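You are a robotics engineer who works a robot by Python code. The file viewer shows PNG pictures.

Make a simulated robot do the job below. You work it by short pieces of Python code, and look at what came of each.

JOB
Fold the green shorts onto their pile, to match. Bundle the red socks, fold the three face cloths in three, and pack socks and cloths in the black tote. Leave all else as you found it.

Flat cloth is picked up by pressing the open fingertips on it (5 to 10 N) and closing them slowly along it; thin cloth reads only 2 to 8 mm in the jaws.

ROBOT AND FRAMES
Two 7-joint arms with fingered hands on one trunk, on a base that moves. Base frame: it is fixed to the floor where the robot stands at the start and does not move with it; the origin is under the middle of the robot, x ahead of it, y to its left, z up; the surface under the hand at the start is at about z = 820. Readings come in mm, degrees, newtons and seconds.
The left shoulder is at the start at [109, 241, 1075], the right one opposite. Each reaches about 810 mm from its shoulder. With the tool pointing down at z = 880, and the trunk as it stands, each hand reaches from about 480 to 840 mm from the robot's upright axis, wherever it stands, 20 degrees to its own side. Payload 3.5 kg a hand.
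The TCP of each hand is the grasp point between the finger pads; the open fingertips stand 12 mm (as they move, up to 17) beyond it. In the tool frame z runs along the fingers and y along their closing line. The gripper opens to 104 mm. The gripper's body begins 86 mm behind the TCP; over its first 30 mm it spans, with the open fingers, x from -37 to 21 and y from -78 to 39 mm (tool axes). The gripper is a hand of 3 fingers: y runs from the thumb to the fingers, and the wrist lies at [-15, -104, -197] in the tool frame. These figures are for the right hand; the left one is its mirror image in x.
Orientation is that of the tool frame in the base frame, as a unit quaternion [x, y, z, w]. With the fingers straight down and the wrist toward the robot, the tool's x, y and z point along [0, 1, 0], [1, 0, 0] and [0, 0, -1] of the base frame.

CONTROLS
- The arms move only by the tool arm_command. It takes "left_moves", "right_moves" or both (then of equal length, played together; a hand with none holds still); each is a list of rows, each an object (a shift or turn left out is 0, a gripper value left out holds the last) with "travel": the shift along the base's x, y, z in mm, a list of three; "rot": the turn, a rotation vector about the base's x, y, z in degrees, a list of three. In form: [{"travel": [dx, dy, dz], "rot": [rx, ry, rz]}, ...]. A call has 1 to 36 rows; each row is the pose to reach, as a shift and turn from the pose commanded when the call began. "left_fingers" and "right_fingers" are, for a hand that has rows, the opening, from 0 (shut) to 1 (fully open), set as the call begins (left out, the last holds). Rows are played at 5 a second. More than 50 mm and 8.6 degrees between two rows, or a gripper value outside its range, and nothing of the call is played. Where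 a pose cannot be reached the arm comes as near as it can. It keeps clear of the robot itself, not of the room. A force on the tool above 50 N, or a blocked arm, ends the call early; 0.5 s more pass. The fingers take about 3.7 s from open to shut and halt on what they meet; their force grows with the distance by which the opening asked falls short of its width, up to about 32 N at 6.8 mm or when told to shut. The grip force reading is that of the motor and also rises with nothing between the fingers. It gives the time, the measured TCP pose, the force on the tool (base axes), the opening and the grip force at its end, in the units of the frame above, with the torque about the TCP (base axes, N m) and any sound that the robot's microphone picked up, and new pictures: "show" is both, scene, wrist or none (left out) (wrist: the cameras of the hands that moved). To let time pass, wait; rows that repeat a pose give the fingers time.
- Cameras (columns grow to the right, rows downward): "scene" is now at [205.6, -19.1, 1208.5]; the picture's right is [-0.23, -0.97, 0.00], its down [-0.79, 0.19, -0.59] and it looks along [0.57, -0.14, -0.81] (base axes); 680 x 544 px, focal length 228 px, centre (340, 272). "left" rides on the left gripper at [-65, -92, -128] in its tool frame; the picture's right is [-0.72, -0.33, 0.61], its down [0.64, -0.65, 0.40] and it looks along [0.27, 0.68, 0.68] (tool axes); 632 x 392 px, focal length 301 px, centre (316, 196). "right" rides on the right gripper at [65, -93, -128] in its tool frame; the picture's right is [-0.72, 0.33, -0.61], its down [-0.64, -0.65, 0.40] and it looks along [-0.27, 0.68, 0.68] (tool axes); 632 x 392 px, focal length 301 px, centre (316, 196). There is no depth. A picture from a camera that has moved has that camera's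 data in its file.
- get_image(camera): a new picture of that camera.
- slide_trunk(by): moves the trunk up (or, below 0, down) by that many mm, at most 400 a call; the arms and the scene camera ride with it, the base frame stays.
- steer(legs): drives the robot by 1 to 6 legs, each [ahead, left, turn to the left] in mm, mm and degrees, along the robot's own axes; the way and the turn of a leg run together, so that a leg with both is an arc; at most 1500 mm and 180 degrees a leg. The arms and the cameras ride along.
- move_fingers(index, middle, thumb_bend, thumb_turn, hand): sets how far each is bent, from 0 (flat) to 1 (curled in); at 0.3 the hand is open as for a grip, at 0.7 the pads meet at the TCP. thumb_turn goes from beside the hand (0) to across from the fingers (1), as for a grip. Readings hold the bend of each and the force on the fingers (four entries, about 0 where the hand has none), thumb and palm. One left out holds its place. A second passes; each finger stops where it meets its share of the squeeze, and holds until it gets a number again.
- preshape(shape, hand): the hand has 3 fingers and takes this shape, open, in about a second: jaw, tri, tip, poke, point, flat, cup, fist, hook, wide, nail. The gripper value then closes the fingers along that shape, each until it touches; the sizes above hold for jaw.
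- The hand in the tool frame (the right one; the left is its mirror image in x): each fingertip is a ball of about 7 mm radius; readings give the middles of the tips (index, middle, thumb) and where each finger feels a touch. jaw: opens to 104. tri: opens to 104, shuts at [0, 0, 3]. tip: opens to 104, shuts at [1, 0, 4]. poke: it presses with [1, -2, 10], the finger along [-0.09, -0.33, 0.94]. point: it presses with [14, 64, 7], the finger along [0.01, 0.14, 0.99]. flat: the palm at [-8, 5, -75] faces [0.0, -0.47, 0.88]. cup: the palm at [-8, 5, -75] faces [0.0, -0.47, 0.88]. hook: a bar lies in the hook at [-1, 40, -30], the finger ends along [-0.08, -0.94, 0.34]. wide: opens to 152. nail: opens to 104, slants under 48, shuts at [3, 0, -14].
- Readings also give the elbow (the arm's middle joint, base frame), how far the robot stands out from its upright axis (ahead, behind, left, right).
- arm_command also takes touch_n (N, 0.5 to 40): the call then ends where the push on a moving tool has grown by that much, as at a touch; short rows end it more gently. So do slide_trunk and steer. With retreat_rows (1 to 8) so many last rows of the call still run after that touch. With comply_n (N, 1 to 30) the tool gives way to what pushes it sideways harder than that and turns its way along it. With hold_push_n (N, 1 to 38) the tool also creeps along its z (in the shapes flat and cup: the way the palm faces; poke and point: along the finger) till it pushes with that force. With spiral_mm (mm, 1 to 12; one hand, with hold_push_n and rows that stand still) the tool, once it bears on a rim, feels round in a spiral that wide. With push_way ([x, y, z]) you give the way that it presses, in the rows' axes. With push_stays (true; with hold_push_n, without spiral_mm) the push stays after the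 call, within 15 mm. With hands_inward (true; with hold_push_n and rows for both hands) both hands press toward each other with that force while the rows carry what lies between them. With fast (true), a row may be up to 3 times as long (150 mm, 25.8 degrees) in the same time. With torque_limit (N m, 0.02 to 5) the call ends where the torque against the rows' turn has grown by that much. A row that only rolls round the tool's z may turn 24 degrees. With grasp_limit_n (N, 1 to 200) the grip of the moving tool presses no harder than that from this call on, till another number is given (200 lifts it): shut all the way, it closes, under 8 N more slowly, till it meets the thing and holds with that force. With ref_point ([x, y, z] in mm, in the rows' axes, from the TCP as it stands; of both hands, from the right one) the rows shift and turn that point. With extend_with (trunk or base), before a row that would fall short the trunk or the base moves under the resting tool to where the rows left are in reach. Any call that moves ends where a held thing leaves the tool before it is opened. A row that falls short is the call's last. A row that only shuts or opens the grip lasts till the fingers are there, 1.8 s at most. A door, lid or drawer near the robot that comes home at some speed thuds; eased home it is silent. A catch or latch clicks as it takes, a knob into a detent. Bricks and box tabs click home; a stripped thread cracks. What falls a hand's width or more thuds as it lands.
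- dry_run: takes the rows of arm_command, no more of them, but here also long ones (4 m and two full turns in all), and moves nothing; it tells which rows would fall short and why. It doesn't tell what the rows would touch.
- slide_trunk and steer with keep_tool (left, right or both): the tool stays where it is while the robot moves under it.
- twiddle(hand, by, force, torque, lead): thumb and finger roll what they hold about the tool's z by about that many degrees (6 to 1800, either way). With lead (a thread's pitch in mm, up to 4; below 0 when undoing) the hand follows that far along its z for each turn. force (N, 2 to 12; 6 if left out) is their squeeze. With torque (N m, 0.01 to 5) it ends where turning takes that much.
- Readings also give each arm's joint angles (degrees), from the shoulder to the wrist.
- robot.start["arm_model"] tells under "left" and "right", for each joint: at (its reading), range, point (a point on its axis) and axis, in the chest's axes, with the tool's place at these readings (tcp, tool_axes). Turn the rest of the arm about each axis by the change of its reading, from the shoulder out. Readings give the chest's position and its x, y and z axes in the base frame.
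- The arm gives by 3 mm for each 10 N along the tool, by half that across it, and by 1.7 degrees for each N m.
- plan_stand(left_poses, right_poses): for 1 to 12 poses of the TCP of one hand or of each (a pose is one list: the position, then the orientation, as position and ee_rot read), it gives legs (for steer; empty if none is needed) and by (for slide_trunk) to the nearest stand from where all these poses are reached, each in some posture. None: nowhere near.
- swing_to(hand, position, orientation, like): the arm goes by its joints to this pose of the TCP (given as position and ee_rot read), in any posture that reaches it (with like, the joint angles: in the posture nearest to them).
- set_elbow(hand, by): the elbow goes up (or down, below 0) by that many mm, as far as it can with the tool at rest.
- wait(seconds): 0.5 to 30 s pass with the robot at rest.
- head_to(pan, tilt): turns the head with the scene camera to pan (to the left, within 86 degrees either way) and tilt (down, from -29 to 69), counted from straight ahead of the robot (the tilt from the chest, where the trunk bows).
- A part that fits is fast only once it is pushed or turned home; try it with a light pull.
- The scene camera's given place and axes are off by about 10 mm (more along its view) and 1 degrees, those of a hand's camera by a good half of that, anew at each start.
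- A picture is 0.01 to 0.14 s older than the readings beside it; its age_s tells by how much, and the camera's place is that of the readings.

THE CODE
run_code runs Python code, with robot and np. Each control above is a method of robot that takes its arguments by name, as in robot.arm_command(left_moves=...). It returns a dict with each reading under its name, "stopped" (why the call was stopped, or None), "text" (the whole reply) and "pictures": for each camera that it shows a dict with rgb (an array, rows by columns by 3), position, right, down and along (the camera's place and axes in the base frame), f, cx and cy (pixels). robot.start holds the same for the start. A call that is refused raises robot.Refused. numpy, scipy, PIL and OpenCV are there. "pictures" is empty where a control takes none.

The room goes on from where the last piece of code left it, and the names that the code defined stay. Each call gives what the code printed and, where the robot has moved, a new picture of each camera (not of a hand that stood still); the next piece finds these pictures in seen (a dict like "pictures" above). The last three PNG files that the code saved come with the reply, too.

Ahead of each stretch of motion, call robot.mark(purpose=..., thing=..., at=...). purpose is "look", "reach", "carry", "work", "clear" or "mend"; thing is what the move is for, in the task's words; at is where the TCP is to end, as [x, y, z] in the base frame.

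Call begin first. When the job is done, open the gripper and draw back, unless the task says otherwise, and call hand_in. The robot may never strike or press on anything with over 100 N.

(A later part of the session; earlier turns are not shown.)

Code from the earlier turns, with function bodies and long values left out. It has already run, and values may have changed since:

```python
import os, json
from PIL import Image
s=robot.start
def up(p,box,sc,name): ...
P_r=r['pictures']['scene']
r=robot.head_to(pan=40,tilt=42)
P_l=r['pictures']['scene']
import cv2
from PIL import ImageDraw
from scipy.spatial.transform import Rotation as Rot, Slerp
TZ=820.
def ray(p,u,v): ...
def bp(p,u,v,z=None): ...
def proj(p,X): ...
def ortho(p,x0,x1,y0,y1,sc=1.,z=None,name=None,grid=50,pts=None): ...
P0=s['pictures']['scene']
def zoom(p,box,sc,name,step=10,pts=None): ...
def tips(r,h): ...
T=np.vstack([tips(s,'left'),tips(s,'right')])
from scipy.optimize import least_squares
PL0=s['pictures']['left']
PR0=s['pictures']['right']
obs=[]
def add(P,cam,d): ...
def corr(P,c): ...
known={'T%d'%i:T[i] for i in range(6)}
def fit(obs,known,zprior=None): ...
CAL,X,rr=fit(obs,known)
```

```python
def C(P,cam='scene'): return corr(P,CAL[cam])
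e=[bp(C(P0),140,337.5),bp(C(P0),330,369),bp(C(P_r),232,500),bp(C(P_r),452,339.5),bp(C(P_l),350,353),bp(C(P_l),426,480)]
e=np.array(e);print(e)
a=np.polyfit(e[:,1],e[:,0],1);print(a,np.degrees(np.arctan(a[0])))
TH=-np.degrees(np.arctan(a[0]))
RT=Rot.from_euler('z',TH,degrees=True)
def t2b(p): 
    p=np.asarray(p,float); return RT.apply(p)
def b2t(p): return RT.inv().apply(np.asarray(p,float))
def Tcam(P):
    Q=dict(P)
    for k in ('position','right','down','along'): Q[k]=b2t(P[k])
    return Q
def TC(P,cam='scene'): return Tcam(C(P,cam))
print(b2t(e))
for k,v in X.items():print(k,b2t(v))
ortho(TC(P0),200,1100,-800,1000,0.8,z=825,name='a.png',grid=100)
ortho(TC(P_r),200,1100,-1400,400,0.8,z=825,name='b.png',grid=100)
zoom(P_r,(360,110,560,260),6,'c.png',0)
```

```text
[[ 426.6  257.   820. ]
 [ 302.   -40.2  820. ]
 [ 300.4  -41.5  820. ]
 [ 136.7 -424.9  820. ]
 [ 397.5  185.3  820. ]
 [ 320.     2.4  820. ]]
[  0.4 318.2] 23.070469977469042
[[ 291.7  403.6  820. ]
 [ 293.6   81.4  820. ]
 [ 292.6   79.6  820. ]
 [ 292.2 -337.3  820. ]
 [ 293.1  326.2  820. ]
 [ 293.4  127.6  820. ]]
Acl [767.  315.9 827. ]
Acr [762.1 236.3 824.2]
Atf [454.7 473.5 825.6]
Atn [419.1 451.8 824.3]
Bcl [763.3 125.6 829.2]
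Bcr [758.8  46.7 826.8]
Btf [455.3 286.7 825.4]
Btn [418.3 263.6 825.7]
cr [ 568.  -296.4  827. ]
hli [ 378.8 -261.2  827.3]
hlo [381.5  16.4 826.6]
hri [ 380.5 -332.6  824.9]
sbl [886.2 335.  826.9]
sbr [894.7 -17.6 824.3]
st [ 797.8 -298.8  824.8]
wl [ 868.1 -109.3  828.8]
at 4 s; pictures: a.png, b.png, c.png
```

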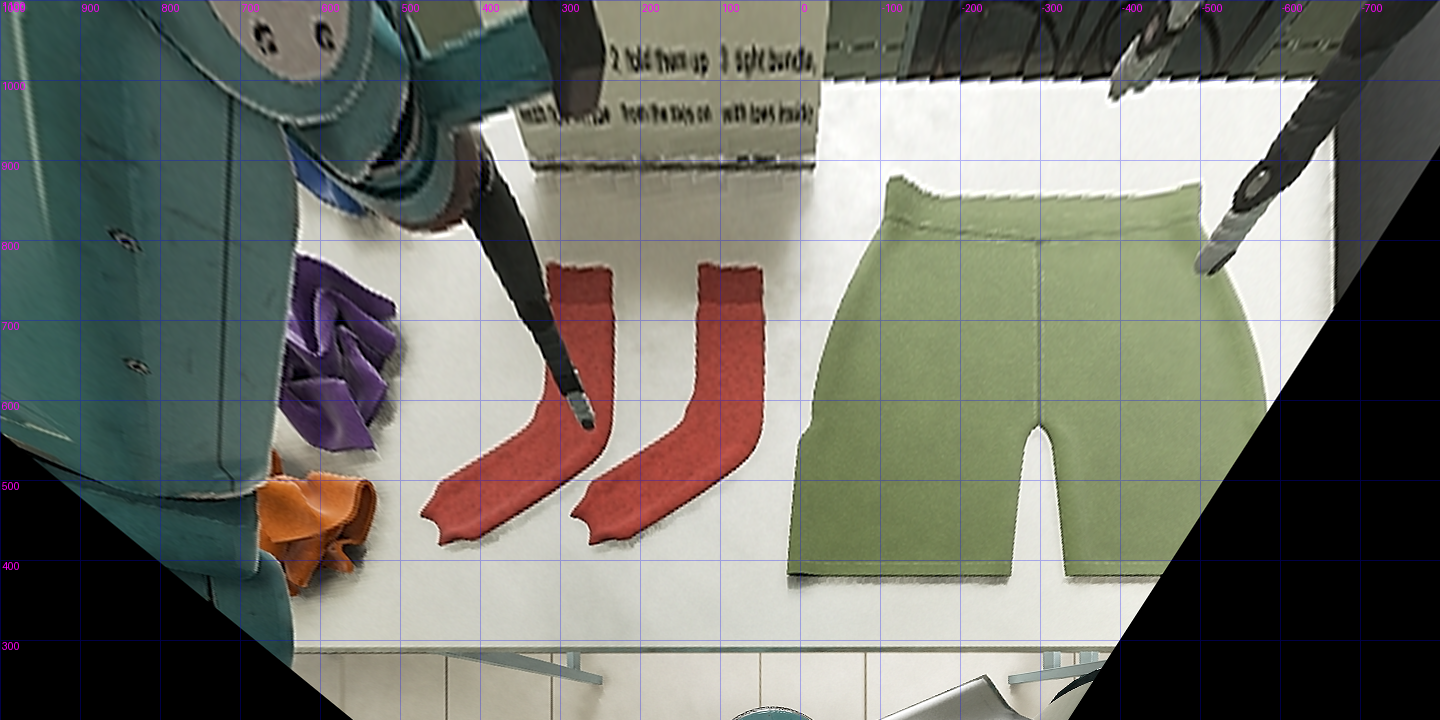

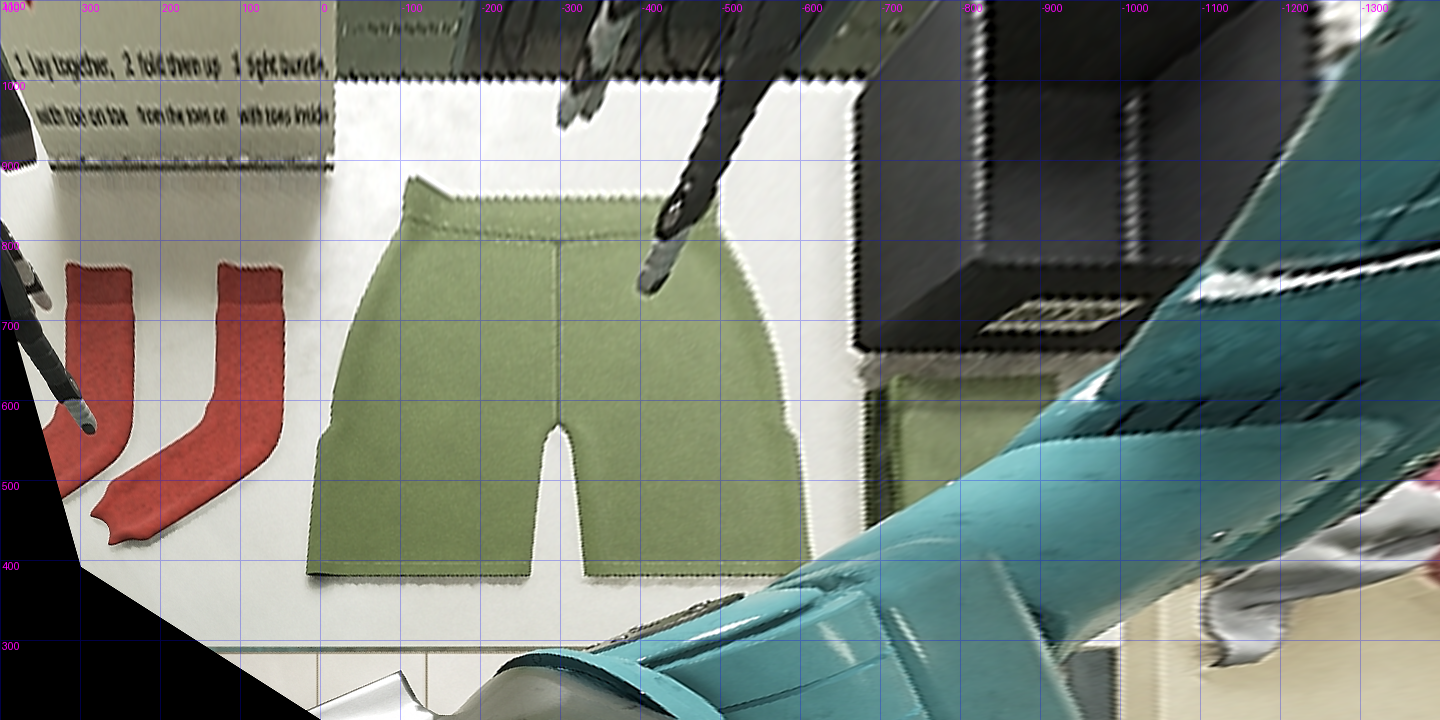

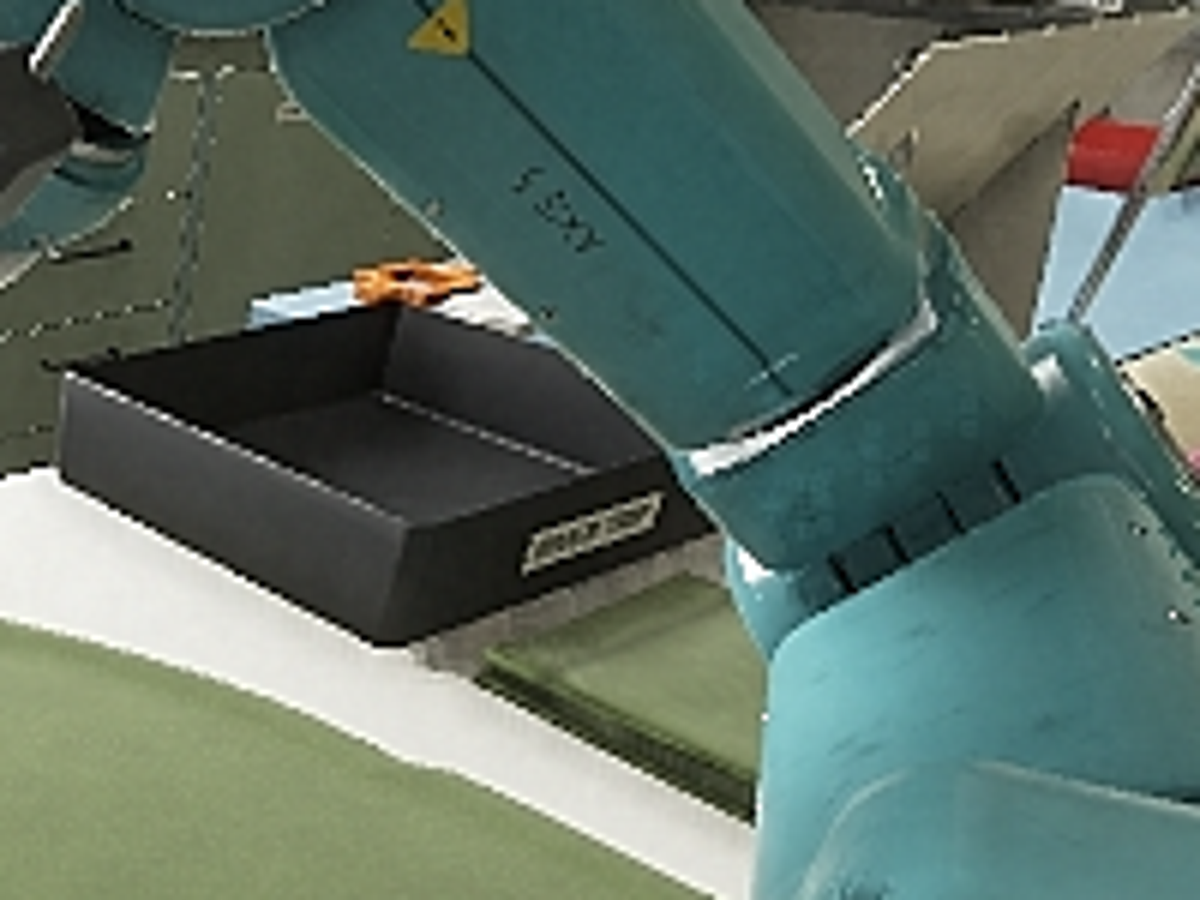

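```python
print('leg L foot',bp(TC(P0),213,382,0),bp(TC(P_l),320,373,0))
print('leg R',bp(TC(P0),588,453,0),bp(TC(P0),588,453,150))
for z in (150,250,350):print('wheel',z,bp(C(P0),340,435,z),bp(C(P0),410,487,z),bp(C(P0),272,500,z),bp(C(P_l),310,518,z),bp(C(P0),660,465,z))
zoom(P0,(0,280,680,544),2.2,'a.png',20)
zoom(P_r,(480,80,680,320),5,'b.png',20)
AM=s['arm_model']
def fk(h,q,full=False):
    m=AM[h];R=np.eye(3);t=np.zeros(3);pts=[];axs=[]
    for i in range(7):
        p=R@np.array(m['point'][i])+t;a=R@np.array(m['axis'][i]);a/=np.linalg.norm(a)
        pts.append(p);axs.append(a)
        Ri=Rot.from_rotvec(a*np.radians(q[i]-m['at'][i])).as_matrix()
        R=Ri@R;t=Ri@(t-p)+p
    P=R@np.array(m['tcp'])+t;A=R@np.array(m['tool_axes']).T
    return (P,A,np.array(pts),np.array(axs)) if full else (P,A)
def chest(r): return np.array(r['chest position']),np.array(r['chest axes']).T
for h in ('left','right'):
    c,M=chest(s);P,A,pts,axs=fk(h,s[h+' joint angles'] if h+' joint angles' in s else s[h+'_joint angles'],True);print(c+M@P,(M@A).T,(pts@M.T+c))
```

```text
leg L foot [341.6 683.5   0. ] [344.7 691.6   0. ]
leg R [ 337.6 -967.1    0. ] [ 320.9 -838.7  150. ]
wheel 150 [232.4 -43.3 150. ] [  38.4 -236.9  150. ] [118.4 213.3 150. ] [183.  151.7 150. ] [ -121.6 -1115.5   150. ]
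wheel 250 [230.2 -42.1 250. ] [  54.8 -217.1  250. ] [127.1 189.9 250. ] [185.8 143.  250. ] [  -89.8 -1011.4   250. ]
wheel 350 [228.  -40.9 350. ] [  71.2 -197.3  350. ] [135.8 166.5 350. ] [188.6 134.3 350. ] [ -58.1 -907.3  350. ]
[567.2   3.6 939.9] [[ 0.  1.  0.]
 [ 1. -0. -0.]
 [-0.  0. -1.]] [[ 109.5  173.5 1074.9]
 [ 109.5  240.5 1074.9]
 [ 196.6  256.7 1056.6]
 [ 407.   269.  1025. ]
 [ 444.2  189.7 1058.1]
 [ 462.8   18.7 1137.1]
 [ 495.9   18.7 1093.1]]
[ 414.6 -386.6 1021.4] [[ 0.  1.  0.]
 [ 1. -0. -0.]
 [-0.  0. -1.]] [[ 109.5 -173.5 1074.9]
 [ 109.5 -240.5 1074.9]
 [ 109.  -330.3 1064. ]
 [ 130.5 -542.2 1056.6]
 [ 197.9 -513.1 1114.7]
 [ 310.4 -402.1 1218.8]
 [ 343.5 -402.  1174.8]]
at 4 s; pictures: a.png, b.png
```

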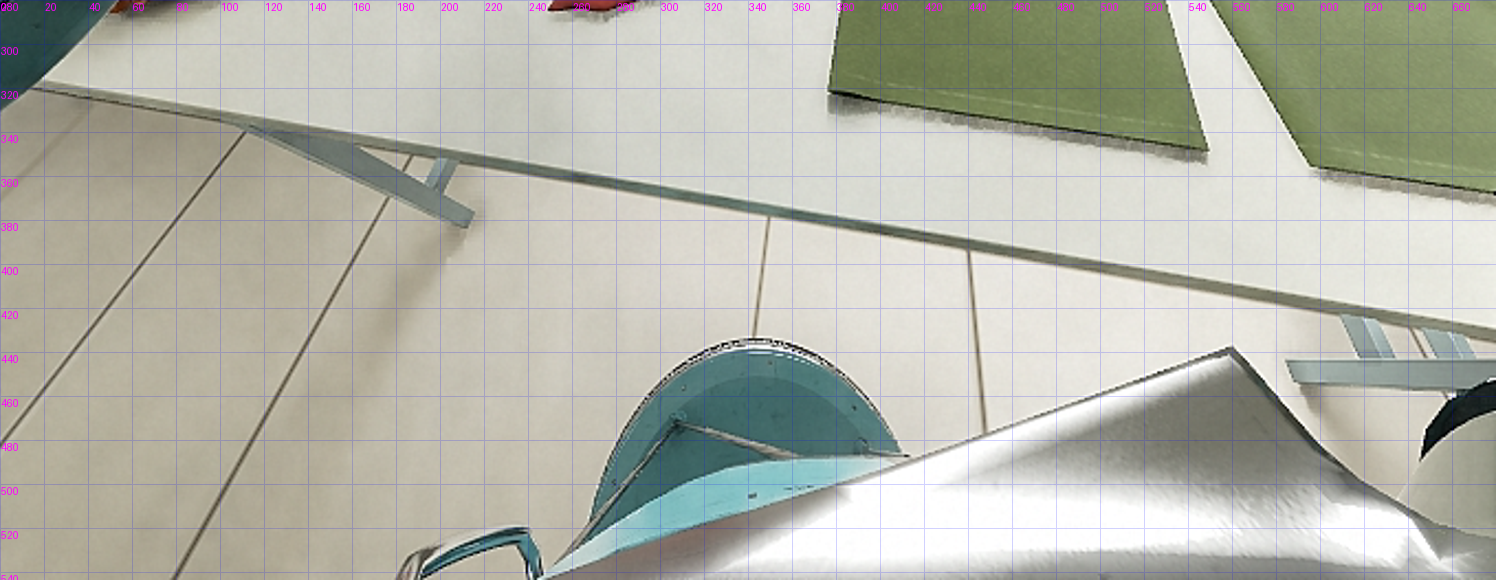

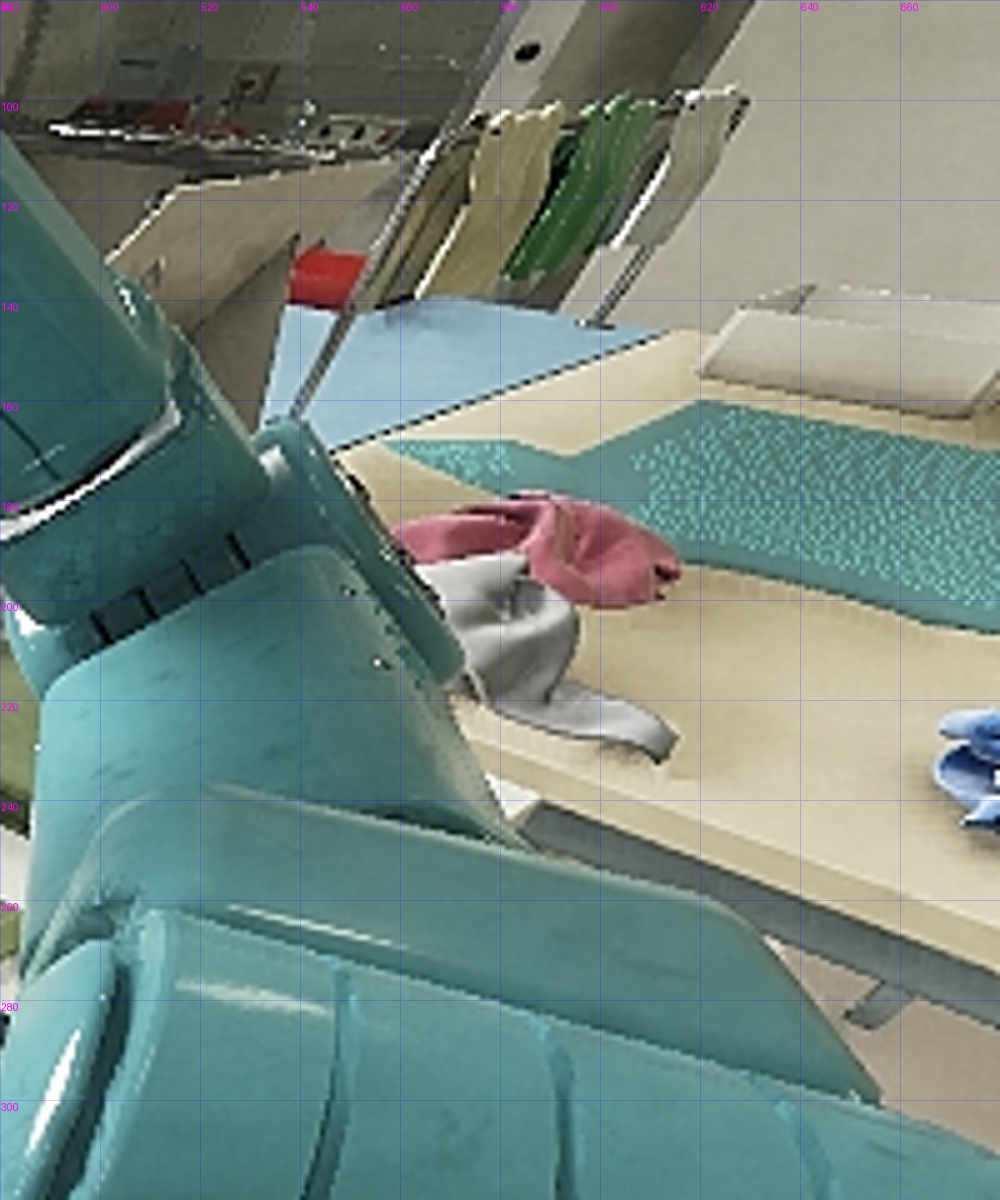

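```python
ST=dict(r)   # latest readings
def upd(r):
    global ST
    ST=r
    if r.get('stopped'): print('STOPPED:',r['stopped'])
    return r
def basepose(r=None):
    r=r or ST;x,y,h=r['robot x, y, heading'];p=b2t([x,y,0]);return np.array([p[0],p[1],h-TH])
def leg_to(x,y,hd,frm=None):
    b=basepose() if frm is None else frm
    d=Rot.from_euler('z',-b[2],degrees=True).apply([x-b[0],y-b[1],0])[:2];th=np.radians(hd-b[2])
    V=np.eye(2) if abs(th)<1e-4 else np.array([[np.sin(th),-(1-np.cos(th))],[1-np.cos(th),np.sin(th)]])/th
    a=np.linalg.solve(V,d);return [float(a[0]),float(a[1]),float(hd-b[2])]
print(basepose(),leg_to(0,-320,0))
robot.mark(purpose="reach", thing="green shorts", at=list(map(float,t2b([415,-707,1021]))))
r=upd(robot.steer(legs=[leg_to(0,-320,0)]))
print(r['text']);print(basepose())
r=upd(robot.head_to(pan=-40,tilt=50))
P1=r['pictures']['scene'];PR1=robot.get_image(camera='right')['pictures']['right']
up(P1,(0,0,680,544),2,'a.png');up(PR1,(0,0,632,392),2,'b.png')
ortho(TC(P1),200,1100,-1200,200,1,z=825,name='c.png',grid=100)
```

```text
[ 2.1 -0.6 22.9] [-65.82680919999761, -314.7045673884824, -22.870469977469043]
clock: 6.0
left_position: [399.9, -512.5, 939.5]
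left_ee_rot: [0.832, 0.555, 0.0, 0.0]
left_ft_force: [0.1, -0.7, -0.1]
left_torque: [0.11, 0.0, 0.04]
left_width: 103.7
left_gripper_force: 0.0
left_shape: jaw
left_bend: [0.3, 0.3, 0.3, 0.97]
left_finger forces: [0.0, 0.0, 0.0, 0.0, 0.0, 0.0]
left_fingertips: [[-6.0, 57.6, 2.7], [10.9, 58.7, 3.9], [0.7, -58.7, 2.7]]
left_joint angles: [92.6, 10.3, -64.3, 98.7, 42.6, -105.9, 69.9]
left_elbow: [354.0, -206.0, 1025.0]
right_position: [109.0, -814.4, 1021.2]
right_ee_rot: [0.832, 0.554, 0.001, -0.002]
right_ft_force: [-0.6, 0.4, 0.0]
right_torque: [-0.09, -0.1, -0.04]
right_width: 103.7
right_gripper_force: 0.0
right_shape: jaw
right_bend: [0.3, 0.3, 0.3, 0.97]
right_finger forces: [0.1, 0.0, 0.1, 0.1, 0.0, 0.0]
right_fingertips: [[5.8, 58.4, 3.5], [-11.0, 59.3, 4.0], [-0.1, -59.0, 1.5]]
right_joint angles: [12.3, 83.1, 41.0, 130.6, -92.9, 94.7, -143.8]
right_elbow: [-213.0, -849.0, 1056.0]
trunk travel left (down, up): [-174.0, 580.0]
robot x, y, heading: [-124.4, -298.5, -22.7]
stands out: [640.0, 240.0, 330.0, 610.0]
chest position: [-41.9, -332.7, 1079.9]
chest axes: [[0.8938, -0.3722, -0.2503], [0.3844, 0.9232, 0.0002], [0.231, -0.0963, 0.9682]]
head pan, tilt: [40.1, 42.0]
[   2.5 -323.4    0.4]
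at 8 s; pictures: scene, right, left, a.png, b.png, c.png
```

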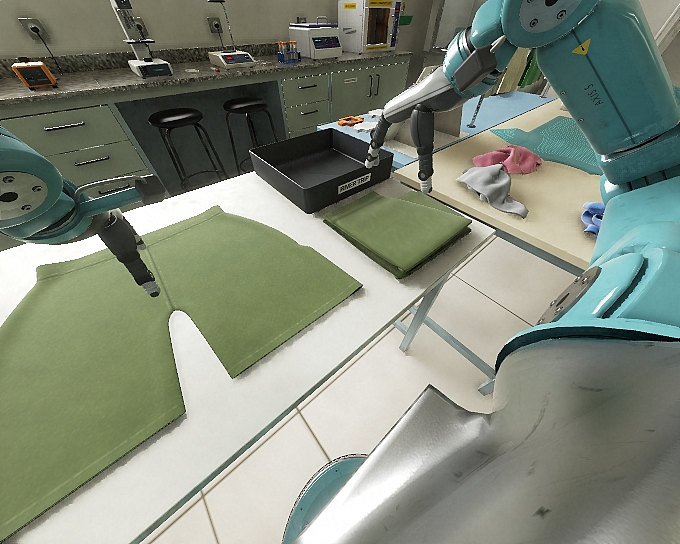

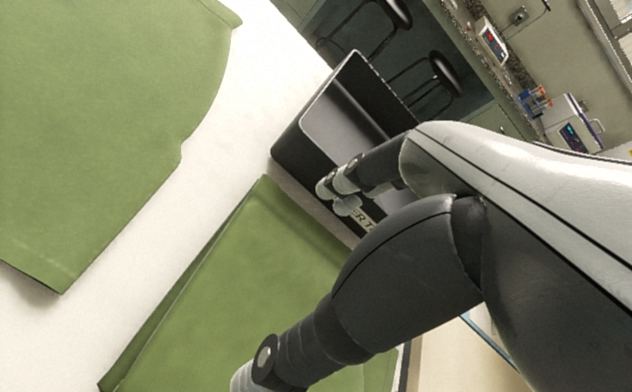

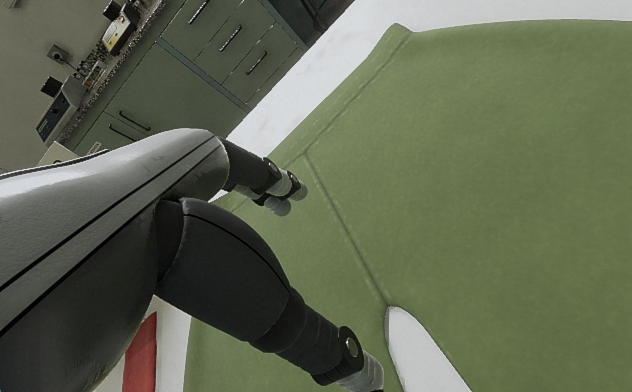

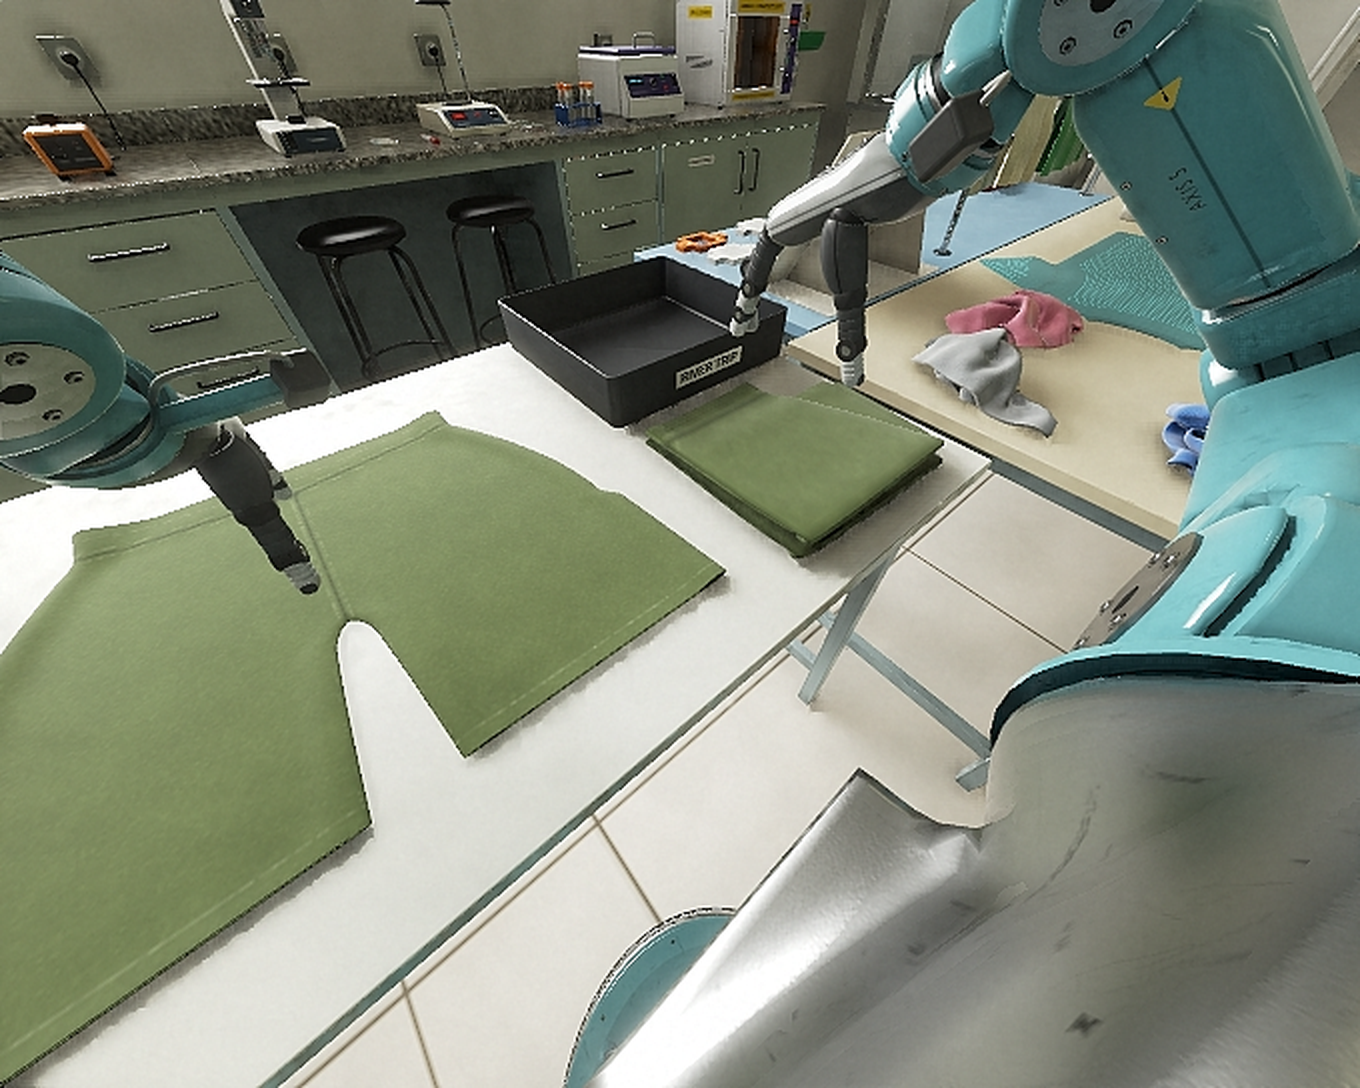

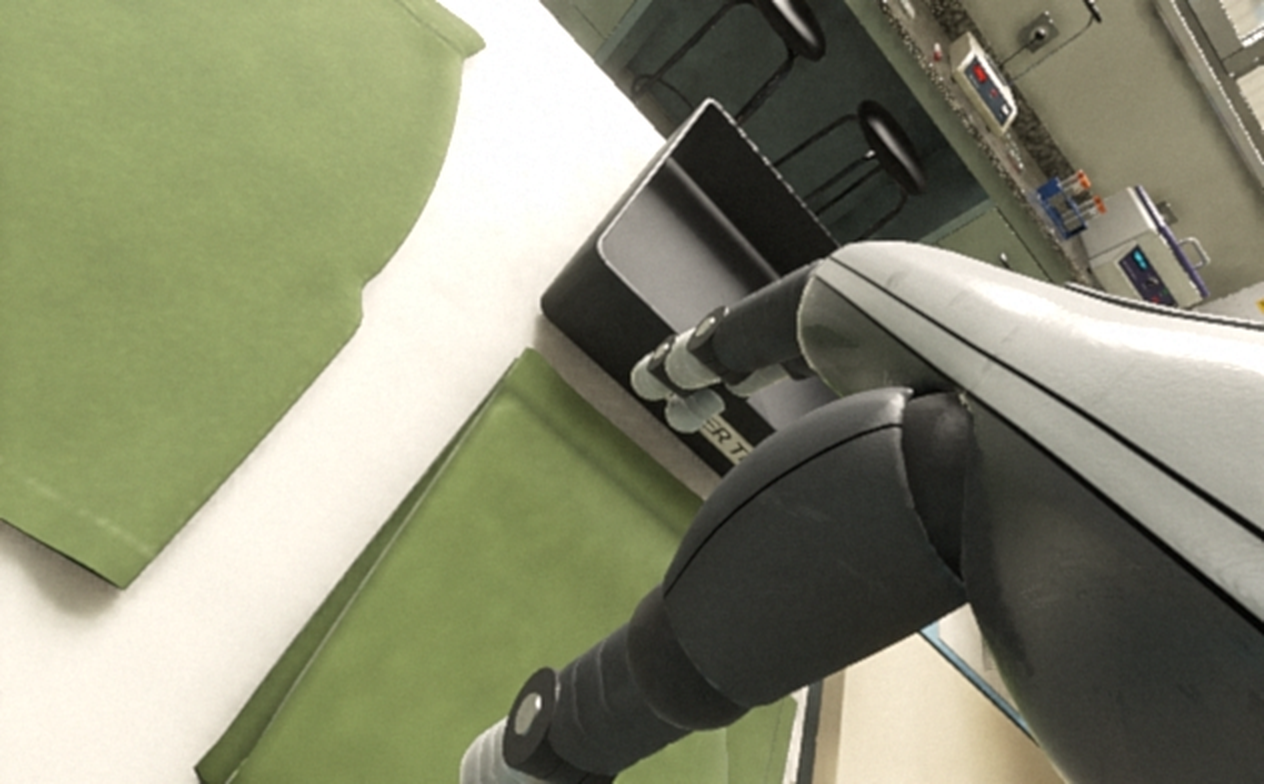

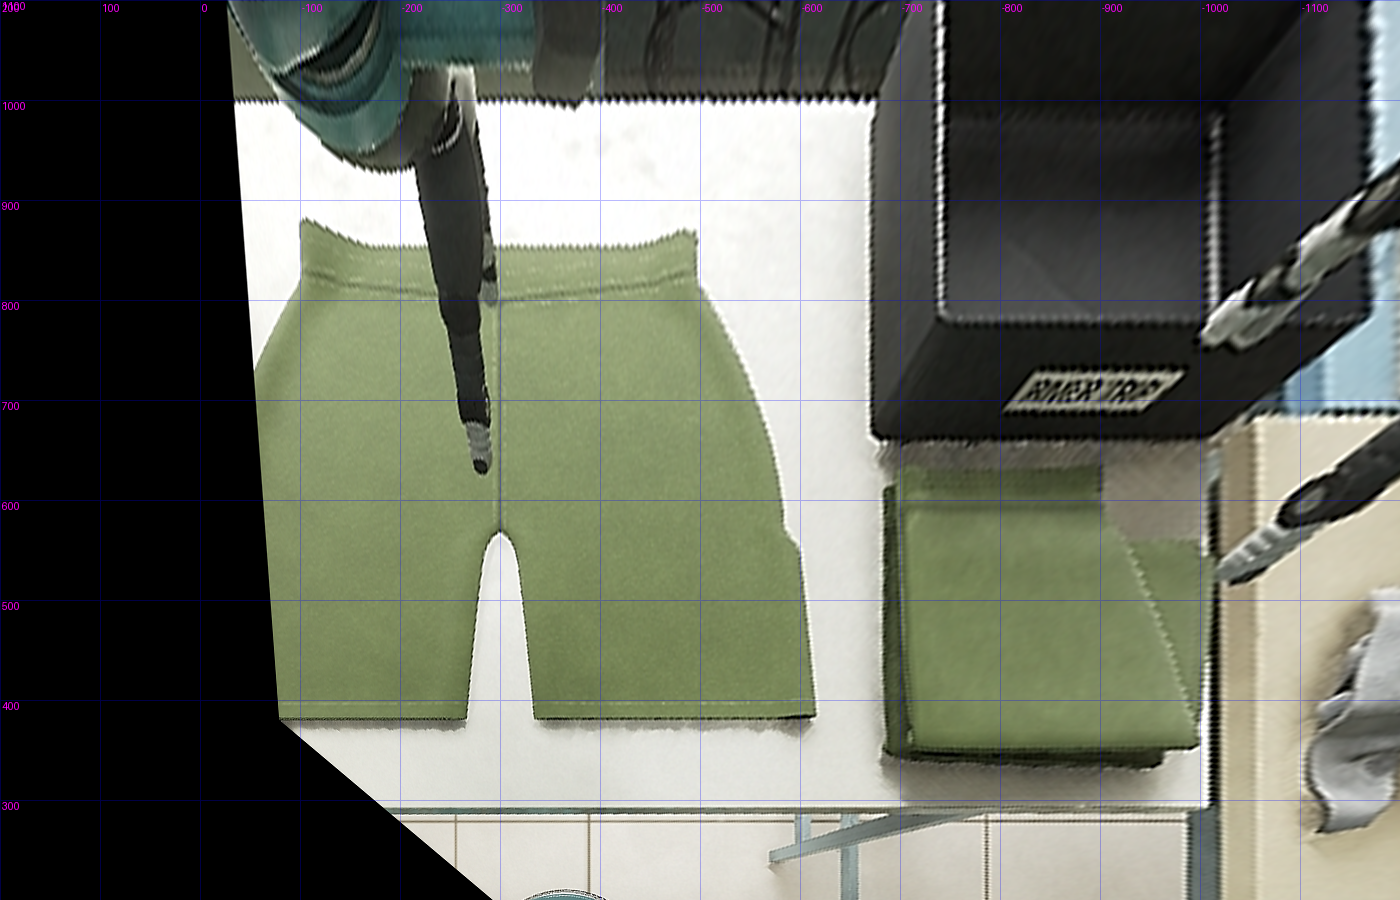

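```python
def avg(cam,n=4):
    ps=[robot.get_image(camera=cam)['pictures'][cam] for _ in range(n)]
    p=dict(ps[-1]);p['rgb']=np.mean([q['rgb'].astype(float) for q in ps],0);return p
P1=avg('scene');PR1=avg('right')
def bright(P,g=0.6):
    Q=dict(P);Q['rgb']=255*(P['rgb']/255.)**g;return Q
zoom(bright(P1),(310,175,490,295),8,'a.png',10)
zoom(bright(PR1,.8),(80,160,430,392),4,'b.png',20)
a=ortho(TC(bright(P1)),300,680,-1040,-640,1.8,z=845,name='t1.png',grid=50)
b=ortho(TC(bright(PR1,.8),'right'),300,680,-1040,-640,1.8,z=845,name='t2.png',grid=50)
def side(names,out):
    ims=[Image.open(n) for n in names];W=sum(i.width for i in ims);H=max(i.height for i in ims)
    I=Image.new('RGB',(W,H));x=0
    for i in ims:I.paste(i,(x,0));x+=i.width
    for n in names: os.remove(n)
    I.save(out)
side(['t1.png','t2.png'],'c.png')
print(robot.get_image(camera='scene')['clock'] if 'clock' in robot.get_image(camera='scene') else '')
```

```text
at 8 s; pictures: a.png, b.png, c.png
```

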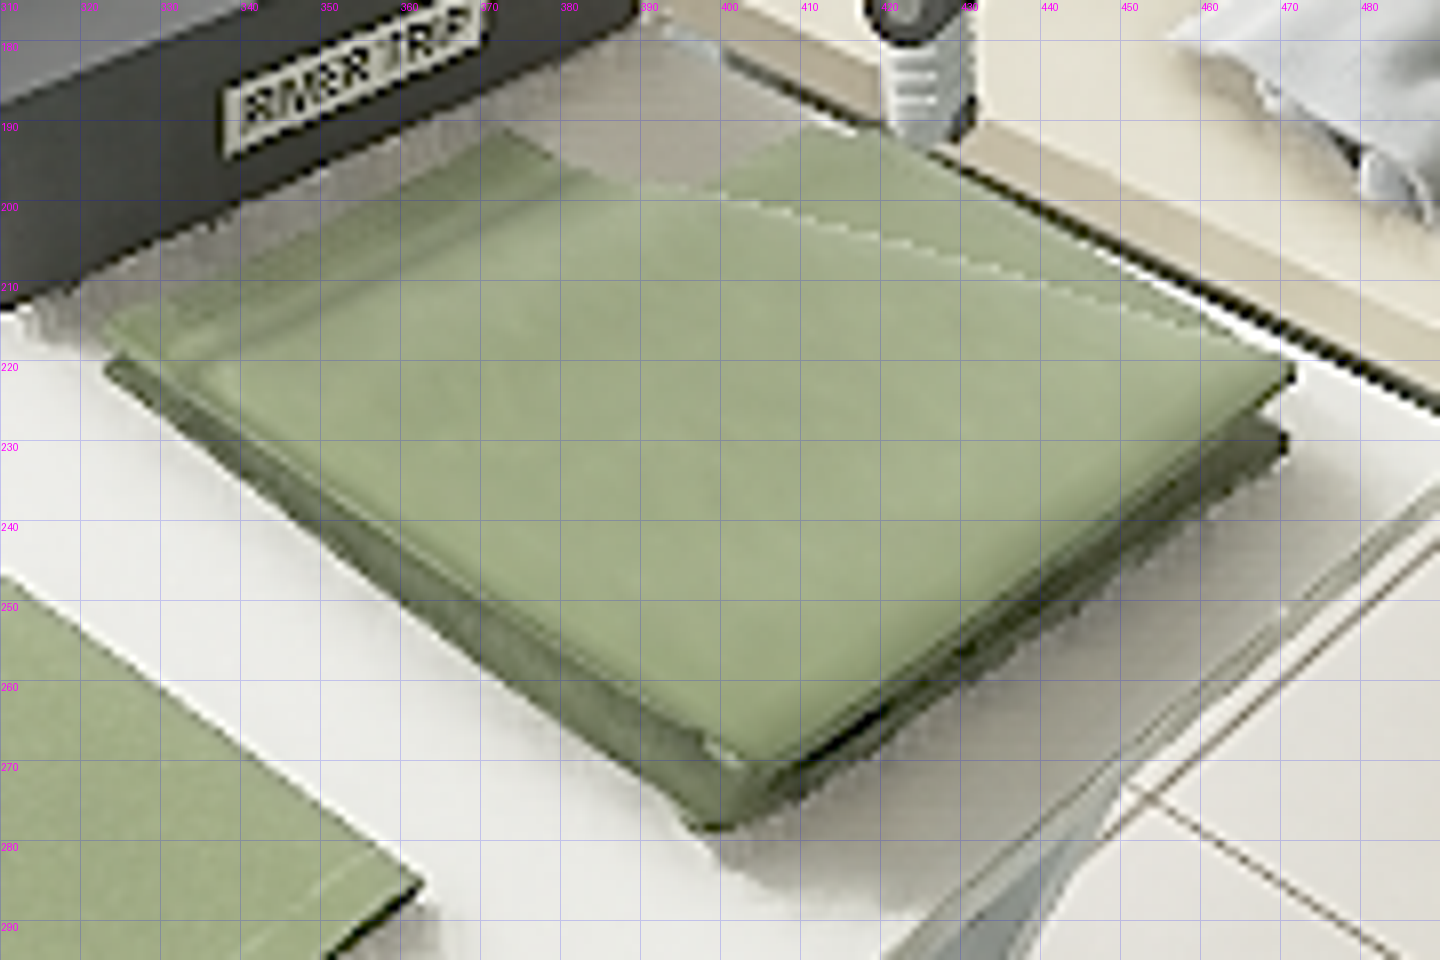

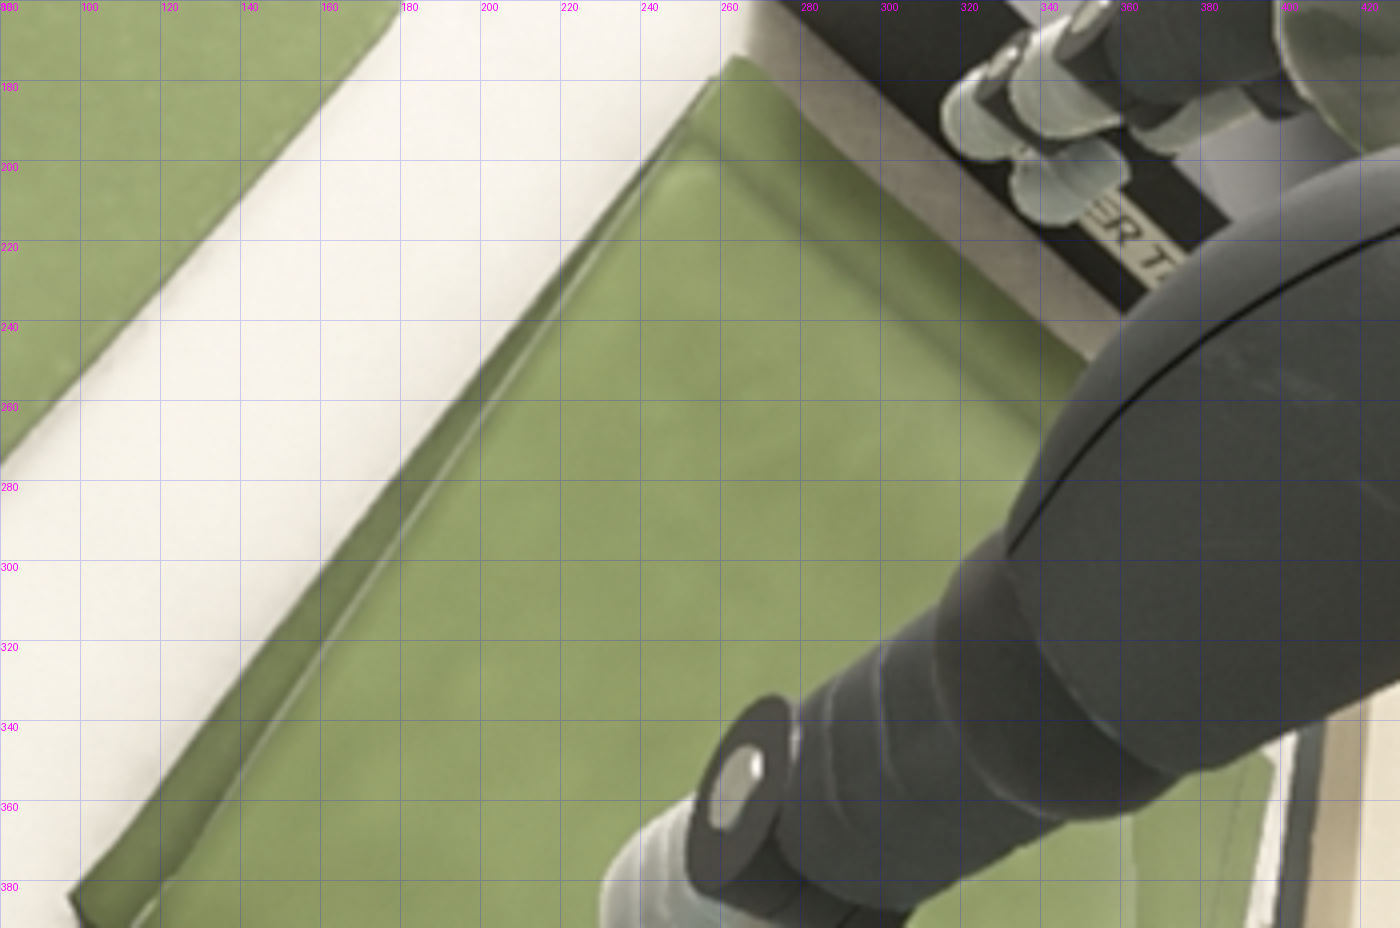

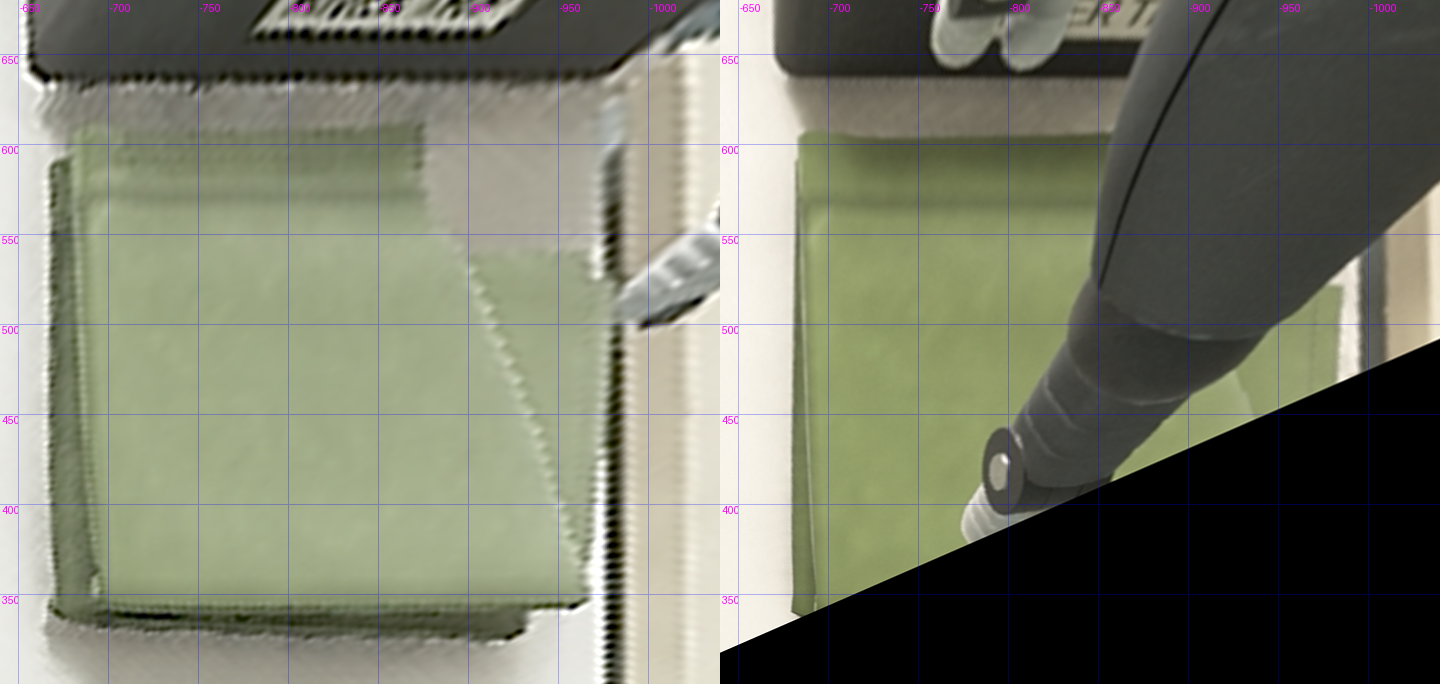

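```python
def tri(os_):
    A=np.zeros((3,3));b=np.zeros(3)
    for P,uv in os_:
        d=ray(P,*uv);M=np.eye(3)-np.outer(d,d);A+=M;b+=M@P['position']
    X=np.linalg.solve(A,b);return X,[float(np.linalg.norm(proj(P,X)[0]-uv)) for P,uv in os_]
print('chest corner',tri([(C(P0),(560,438)),(C(P_r),(366,430))]))
print('pile waist corner',tri([(TC(P1),(323,216)),(TC(PR1,'right'),(263,174))]))
print('tote corners',tri([(TC(P1),(249.5,150)),(TC(PR1,'right'),(355,49))]),tri([(TC(P1),(305,189)),(TC(PR1,'right'),(299,122))]))
R0=Rot.from_matrix(np.array([[0,1,0],[1,0,0],[0,0,-1.]]).T)
def ori(yaw=0,roll=0,pitch=0):
    # table frame. yaw: direction thumb->fingers. roll>0: fingertips point to the left of that direction; pitch>0: fingertips point forward
    return Rot.from_euler('z',yaw,degrees=True)*Rot.from_euler('y',-pitch,degrees=True)*Rot.from_euler('x',roll,degrees=True)*R0
def cur(h,r=None):
    r=r or ST; return b2t(r[h+'_position']),RT.inv()*Rot.from_quat(r[h+'_ee_rot'])
def unori(R):
    e=(R*R0.inv()).as_euler('ZYX',degrees=True);return np.array([e[0],e[2],-e[1]])
def mkrows(h,poses,start=None):
    p0,r0=start or cur(h)
    return [dict(travel=[float(v) for v in t2b(np.array(p)-p0)],rot=[float(v) for v in t2b((R*r0.inv()).as_rotvec(degrees=True))]) for p,R in poses]
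def rebase(poses,b):
    # poses seen from stand b -> the same robot-relative poses at the present stand
    c=basepose();Rz=Rot.from_euler('z',c[2]-b[2],degrees=True)
    return [(Rz.apply(np.array(p)-[b[0],b[1],0])+[c[0],c[1],0],Rz*R) for p,R in poses]
def dry(L=None,Rr=None,b=None):
    kw={}
    if L is not None: kw['left_moves']=mkrows('left',rebase(L,b) if b is not None else L)
    if Rr is not None: kw['right_moves']=mkrows('right',rebase(Rr,b) if b is not None else Rr)
    try: return robot.dry_run(**kw)['text']
    except robot.Refused as e: return 'REFUSED '+str(e)
print(ori(0,30).apply([0,0,1]),ori(0,0,30).apply([0,0,1]),unori(cur('left')[1]),cur('left')[0],cur('right')[0])
print(dry([([600,-200,900],ori())],[([600,-500,900],ori())]))
print(dry([([380,-250,835],ori())],[([900,-500,835],ori())]))
```

```text
chest corner (array([ 186.5, -132.6, 1060.3]), [0.4478827298563655, 0.3626260110941902])
pile waist corner (array([ 605.6, -683. ,  844.3]), [0.6027253798232481, 1.1461150109615819])
tote corners (array([ 977.9, -671.2,  901.5]), [0.24897122699378144, 0.3603330527986077]) (array([ 665.5, -672.7,  900.4]), [0.33925136071282846, 0.6075198163455439])
[ 0.   0.5 -0.9] [ 0.5  0.  -0.9] [ 0.5  0.  -0. ] [ 568.7 -315.2  939.5] [ 419.3 -706.9 1021.3]
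every row is in reach
left fingertips at the last pose, as now bent (base frame): [[525.0, -447.0, 897.0], [532.0, -432.0, 896.0], [420.0, -396.0, 898.0]]
right fingertips at the last pose, as now bent (base frame): [[412.0, -712.0, 897.0], [406.0, -728.0, 896.0], [302.0, -672.0, 898.0]]
left hand would fall short: row 1 (row 1: joint 4 at its end (1 is at the shoulder); short by 7.0 mm and 0.0 degrees; the last pose is in reach with the trunk moved by 50.0 mm; with extend_with the robot looks for a place from which the rows are in reach)
right hand would fall short: row 1 (row 1: joint 7 at its end (1 is at the shoulder); short by 115.0 mm and 0.0 degrees; no clear posture reaches the last pose from here; it does with the base 100.0 mm ahead and 0.0 to the left and the trunk moved by -150.0; with extend_with the robot looks for a place from which the rows are in reach)
left fingertips at the last pose, as now bent (base frame): [[303.0, -407.0, 832.0], [310.0, -392.0, 831.0], [198.0, -355.0, 833.0]]
right fingertips at the last pose, as now bent (base frame): [[688.0, -829.0, 832.0], [682.0, -846.0, 831.0], [578.0, -789.0, 833.0]]
at 8 s; pictures: scene
```

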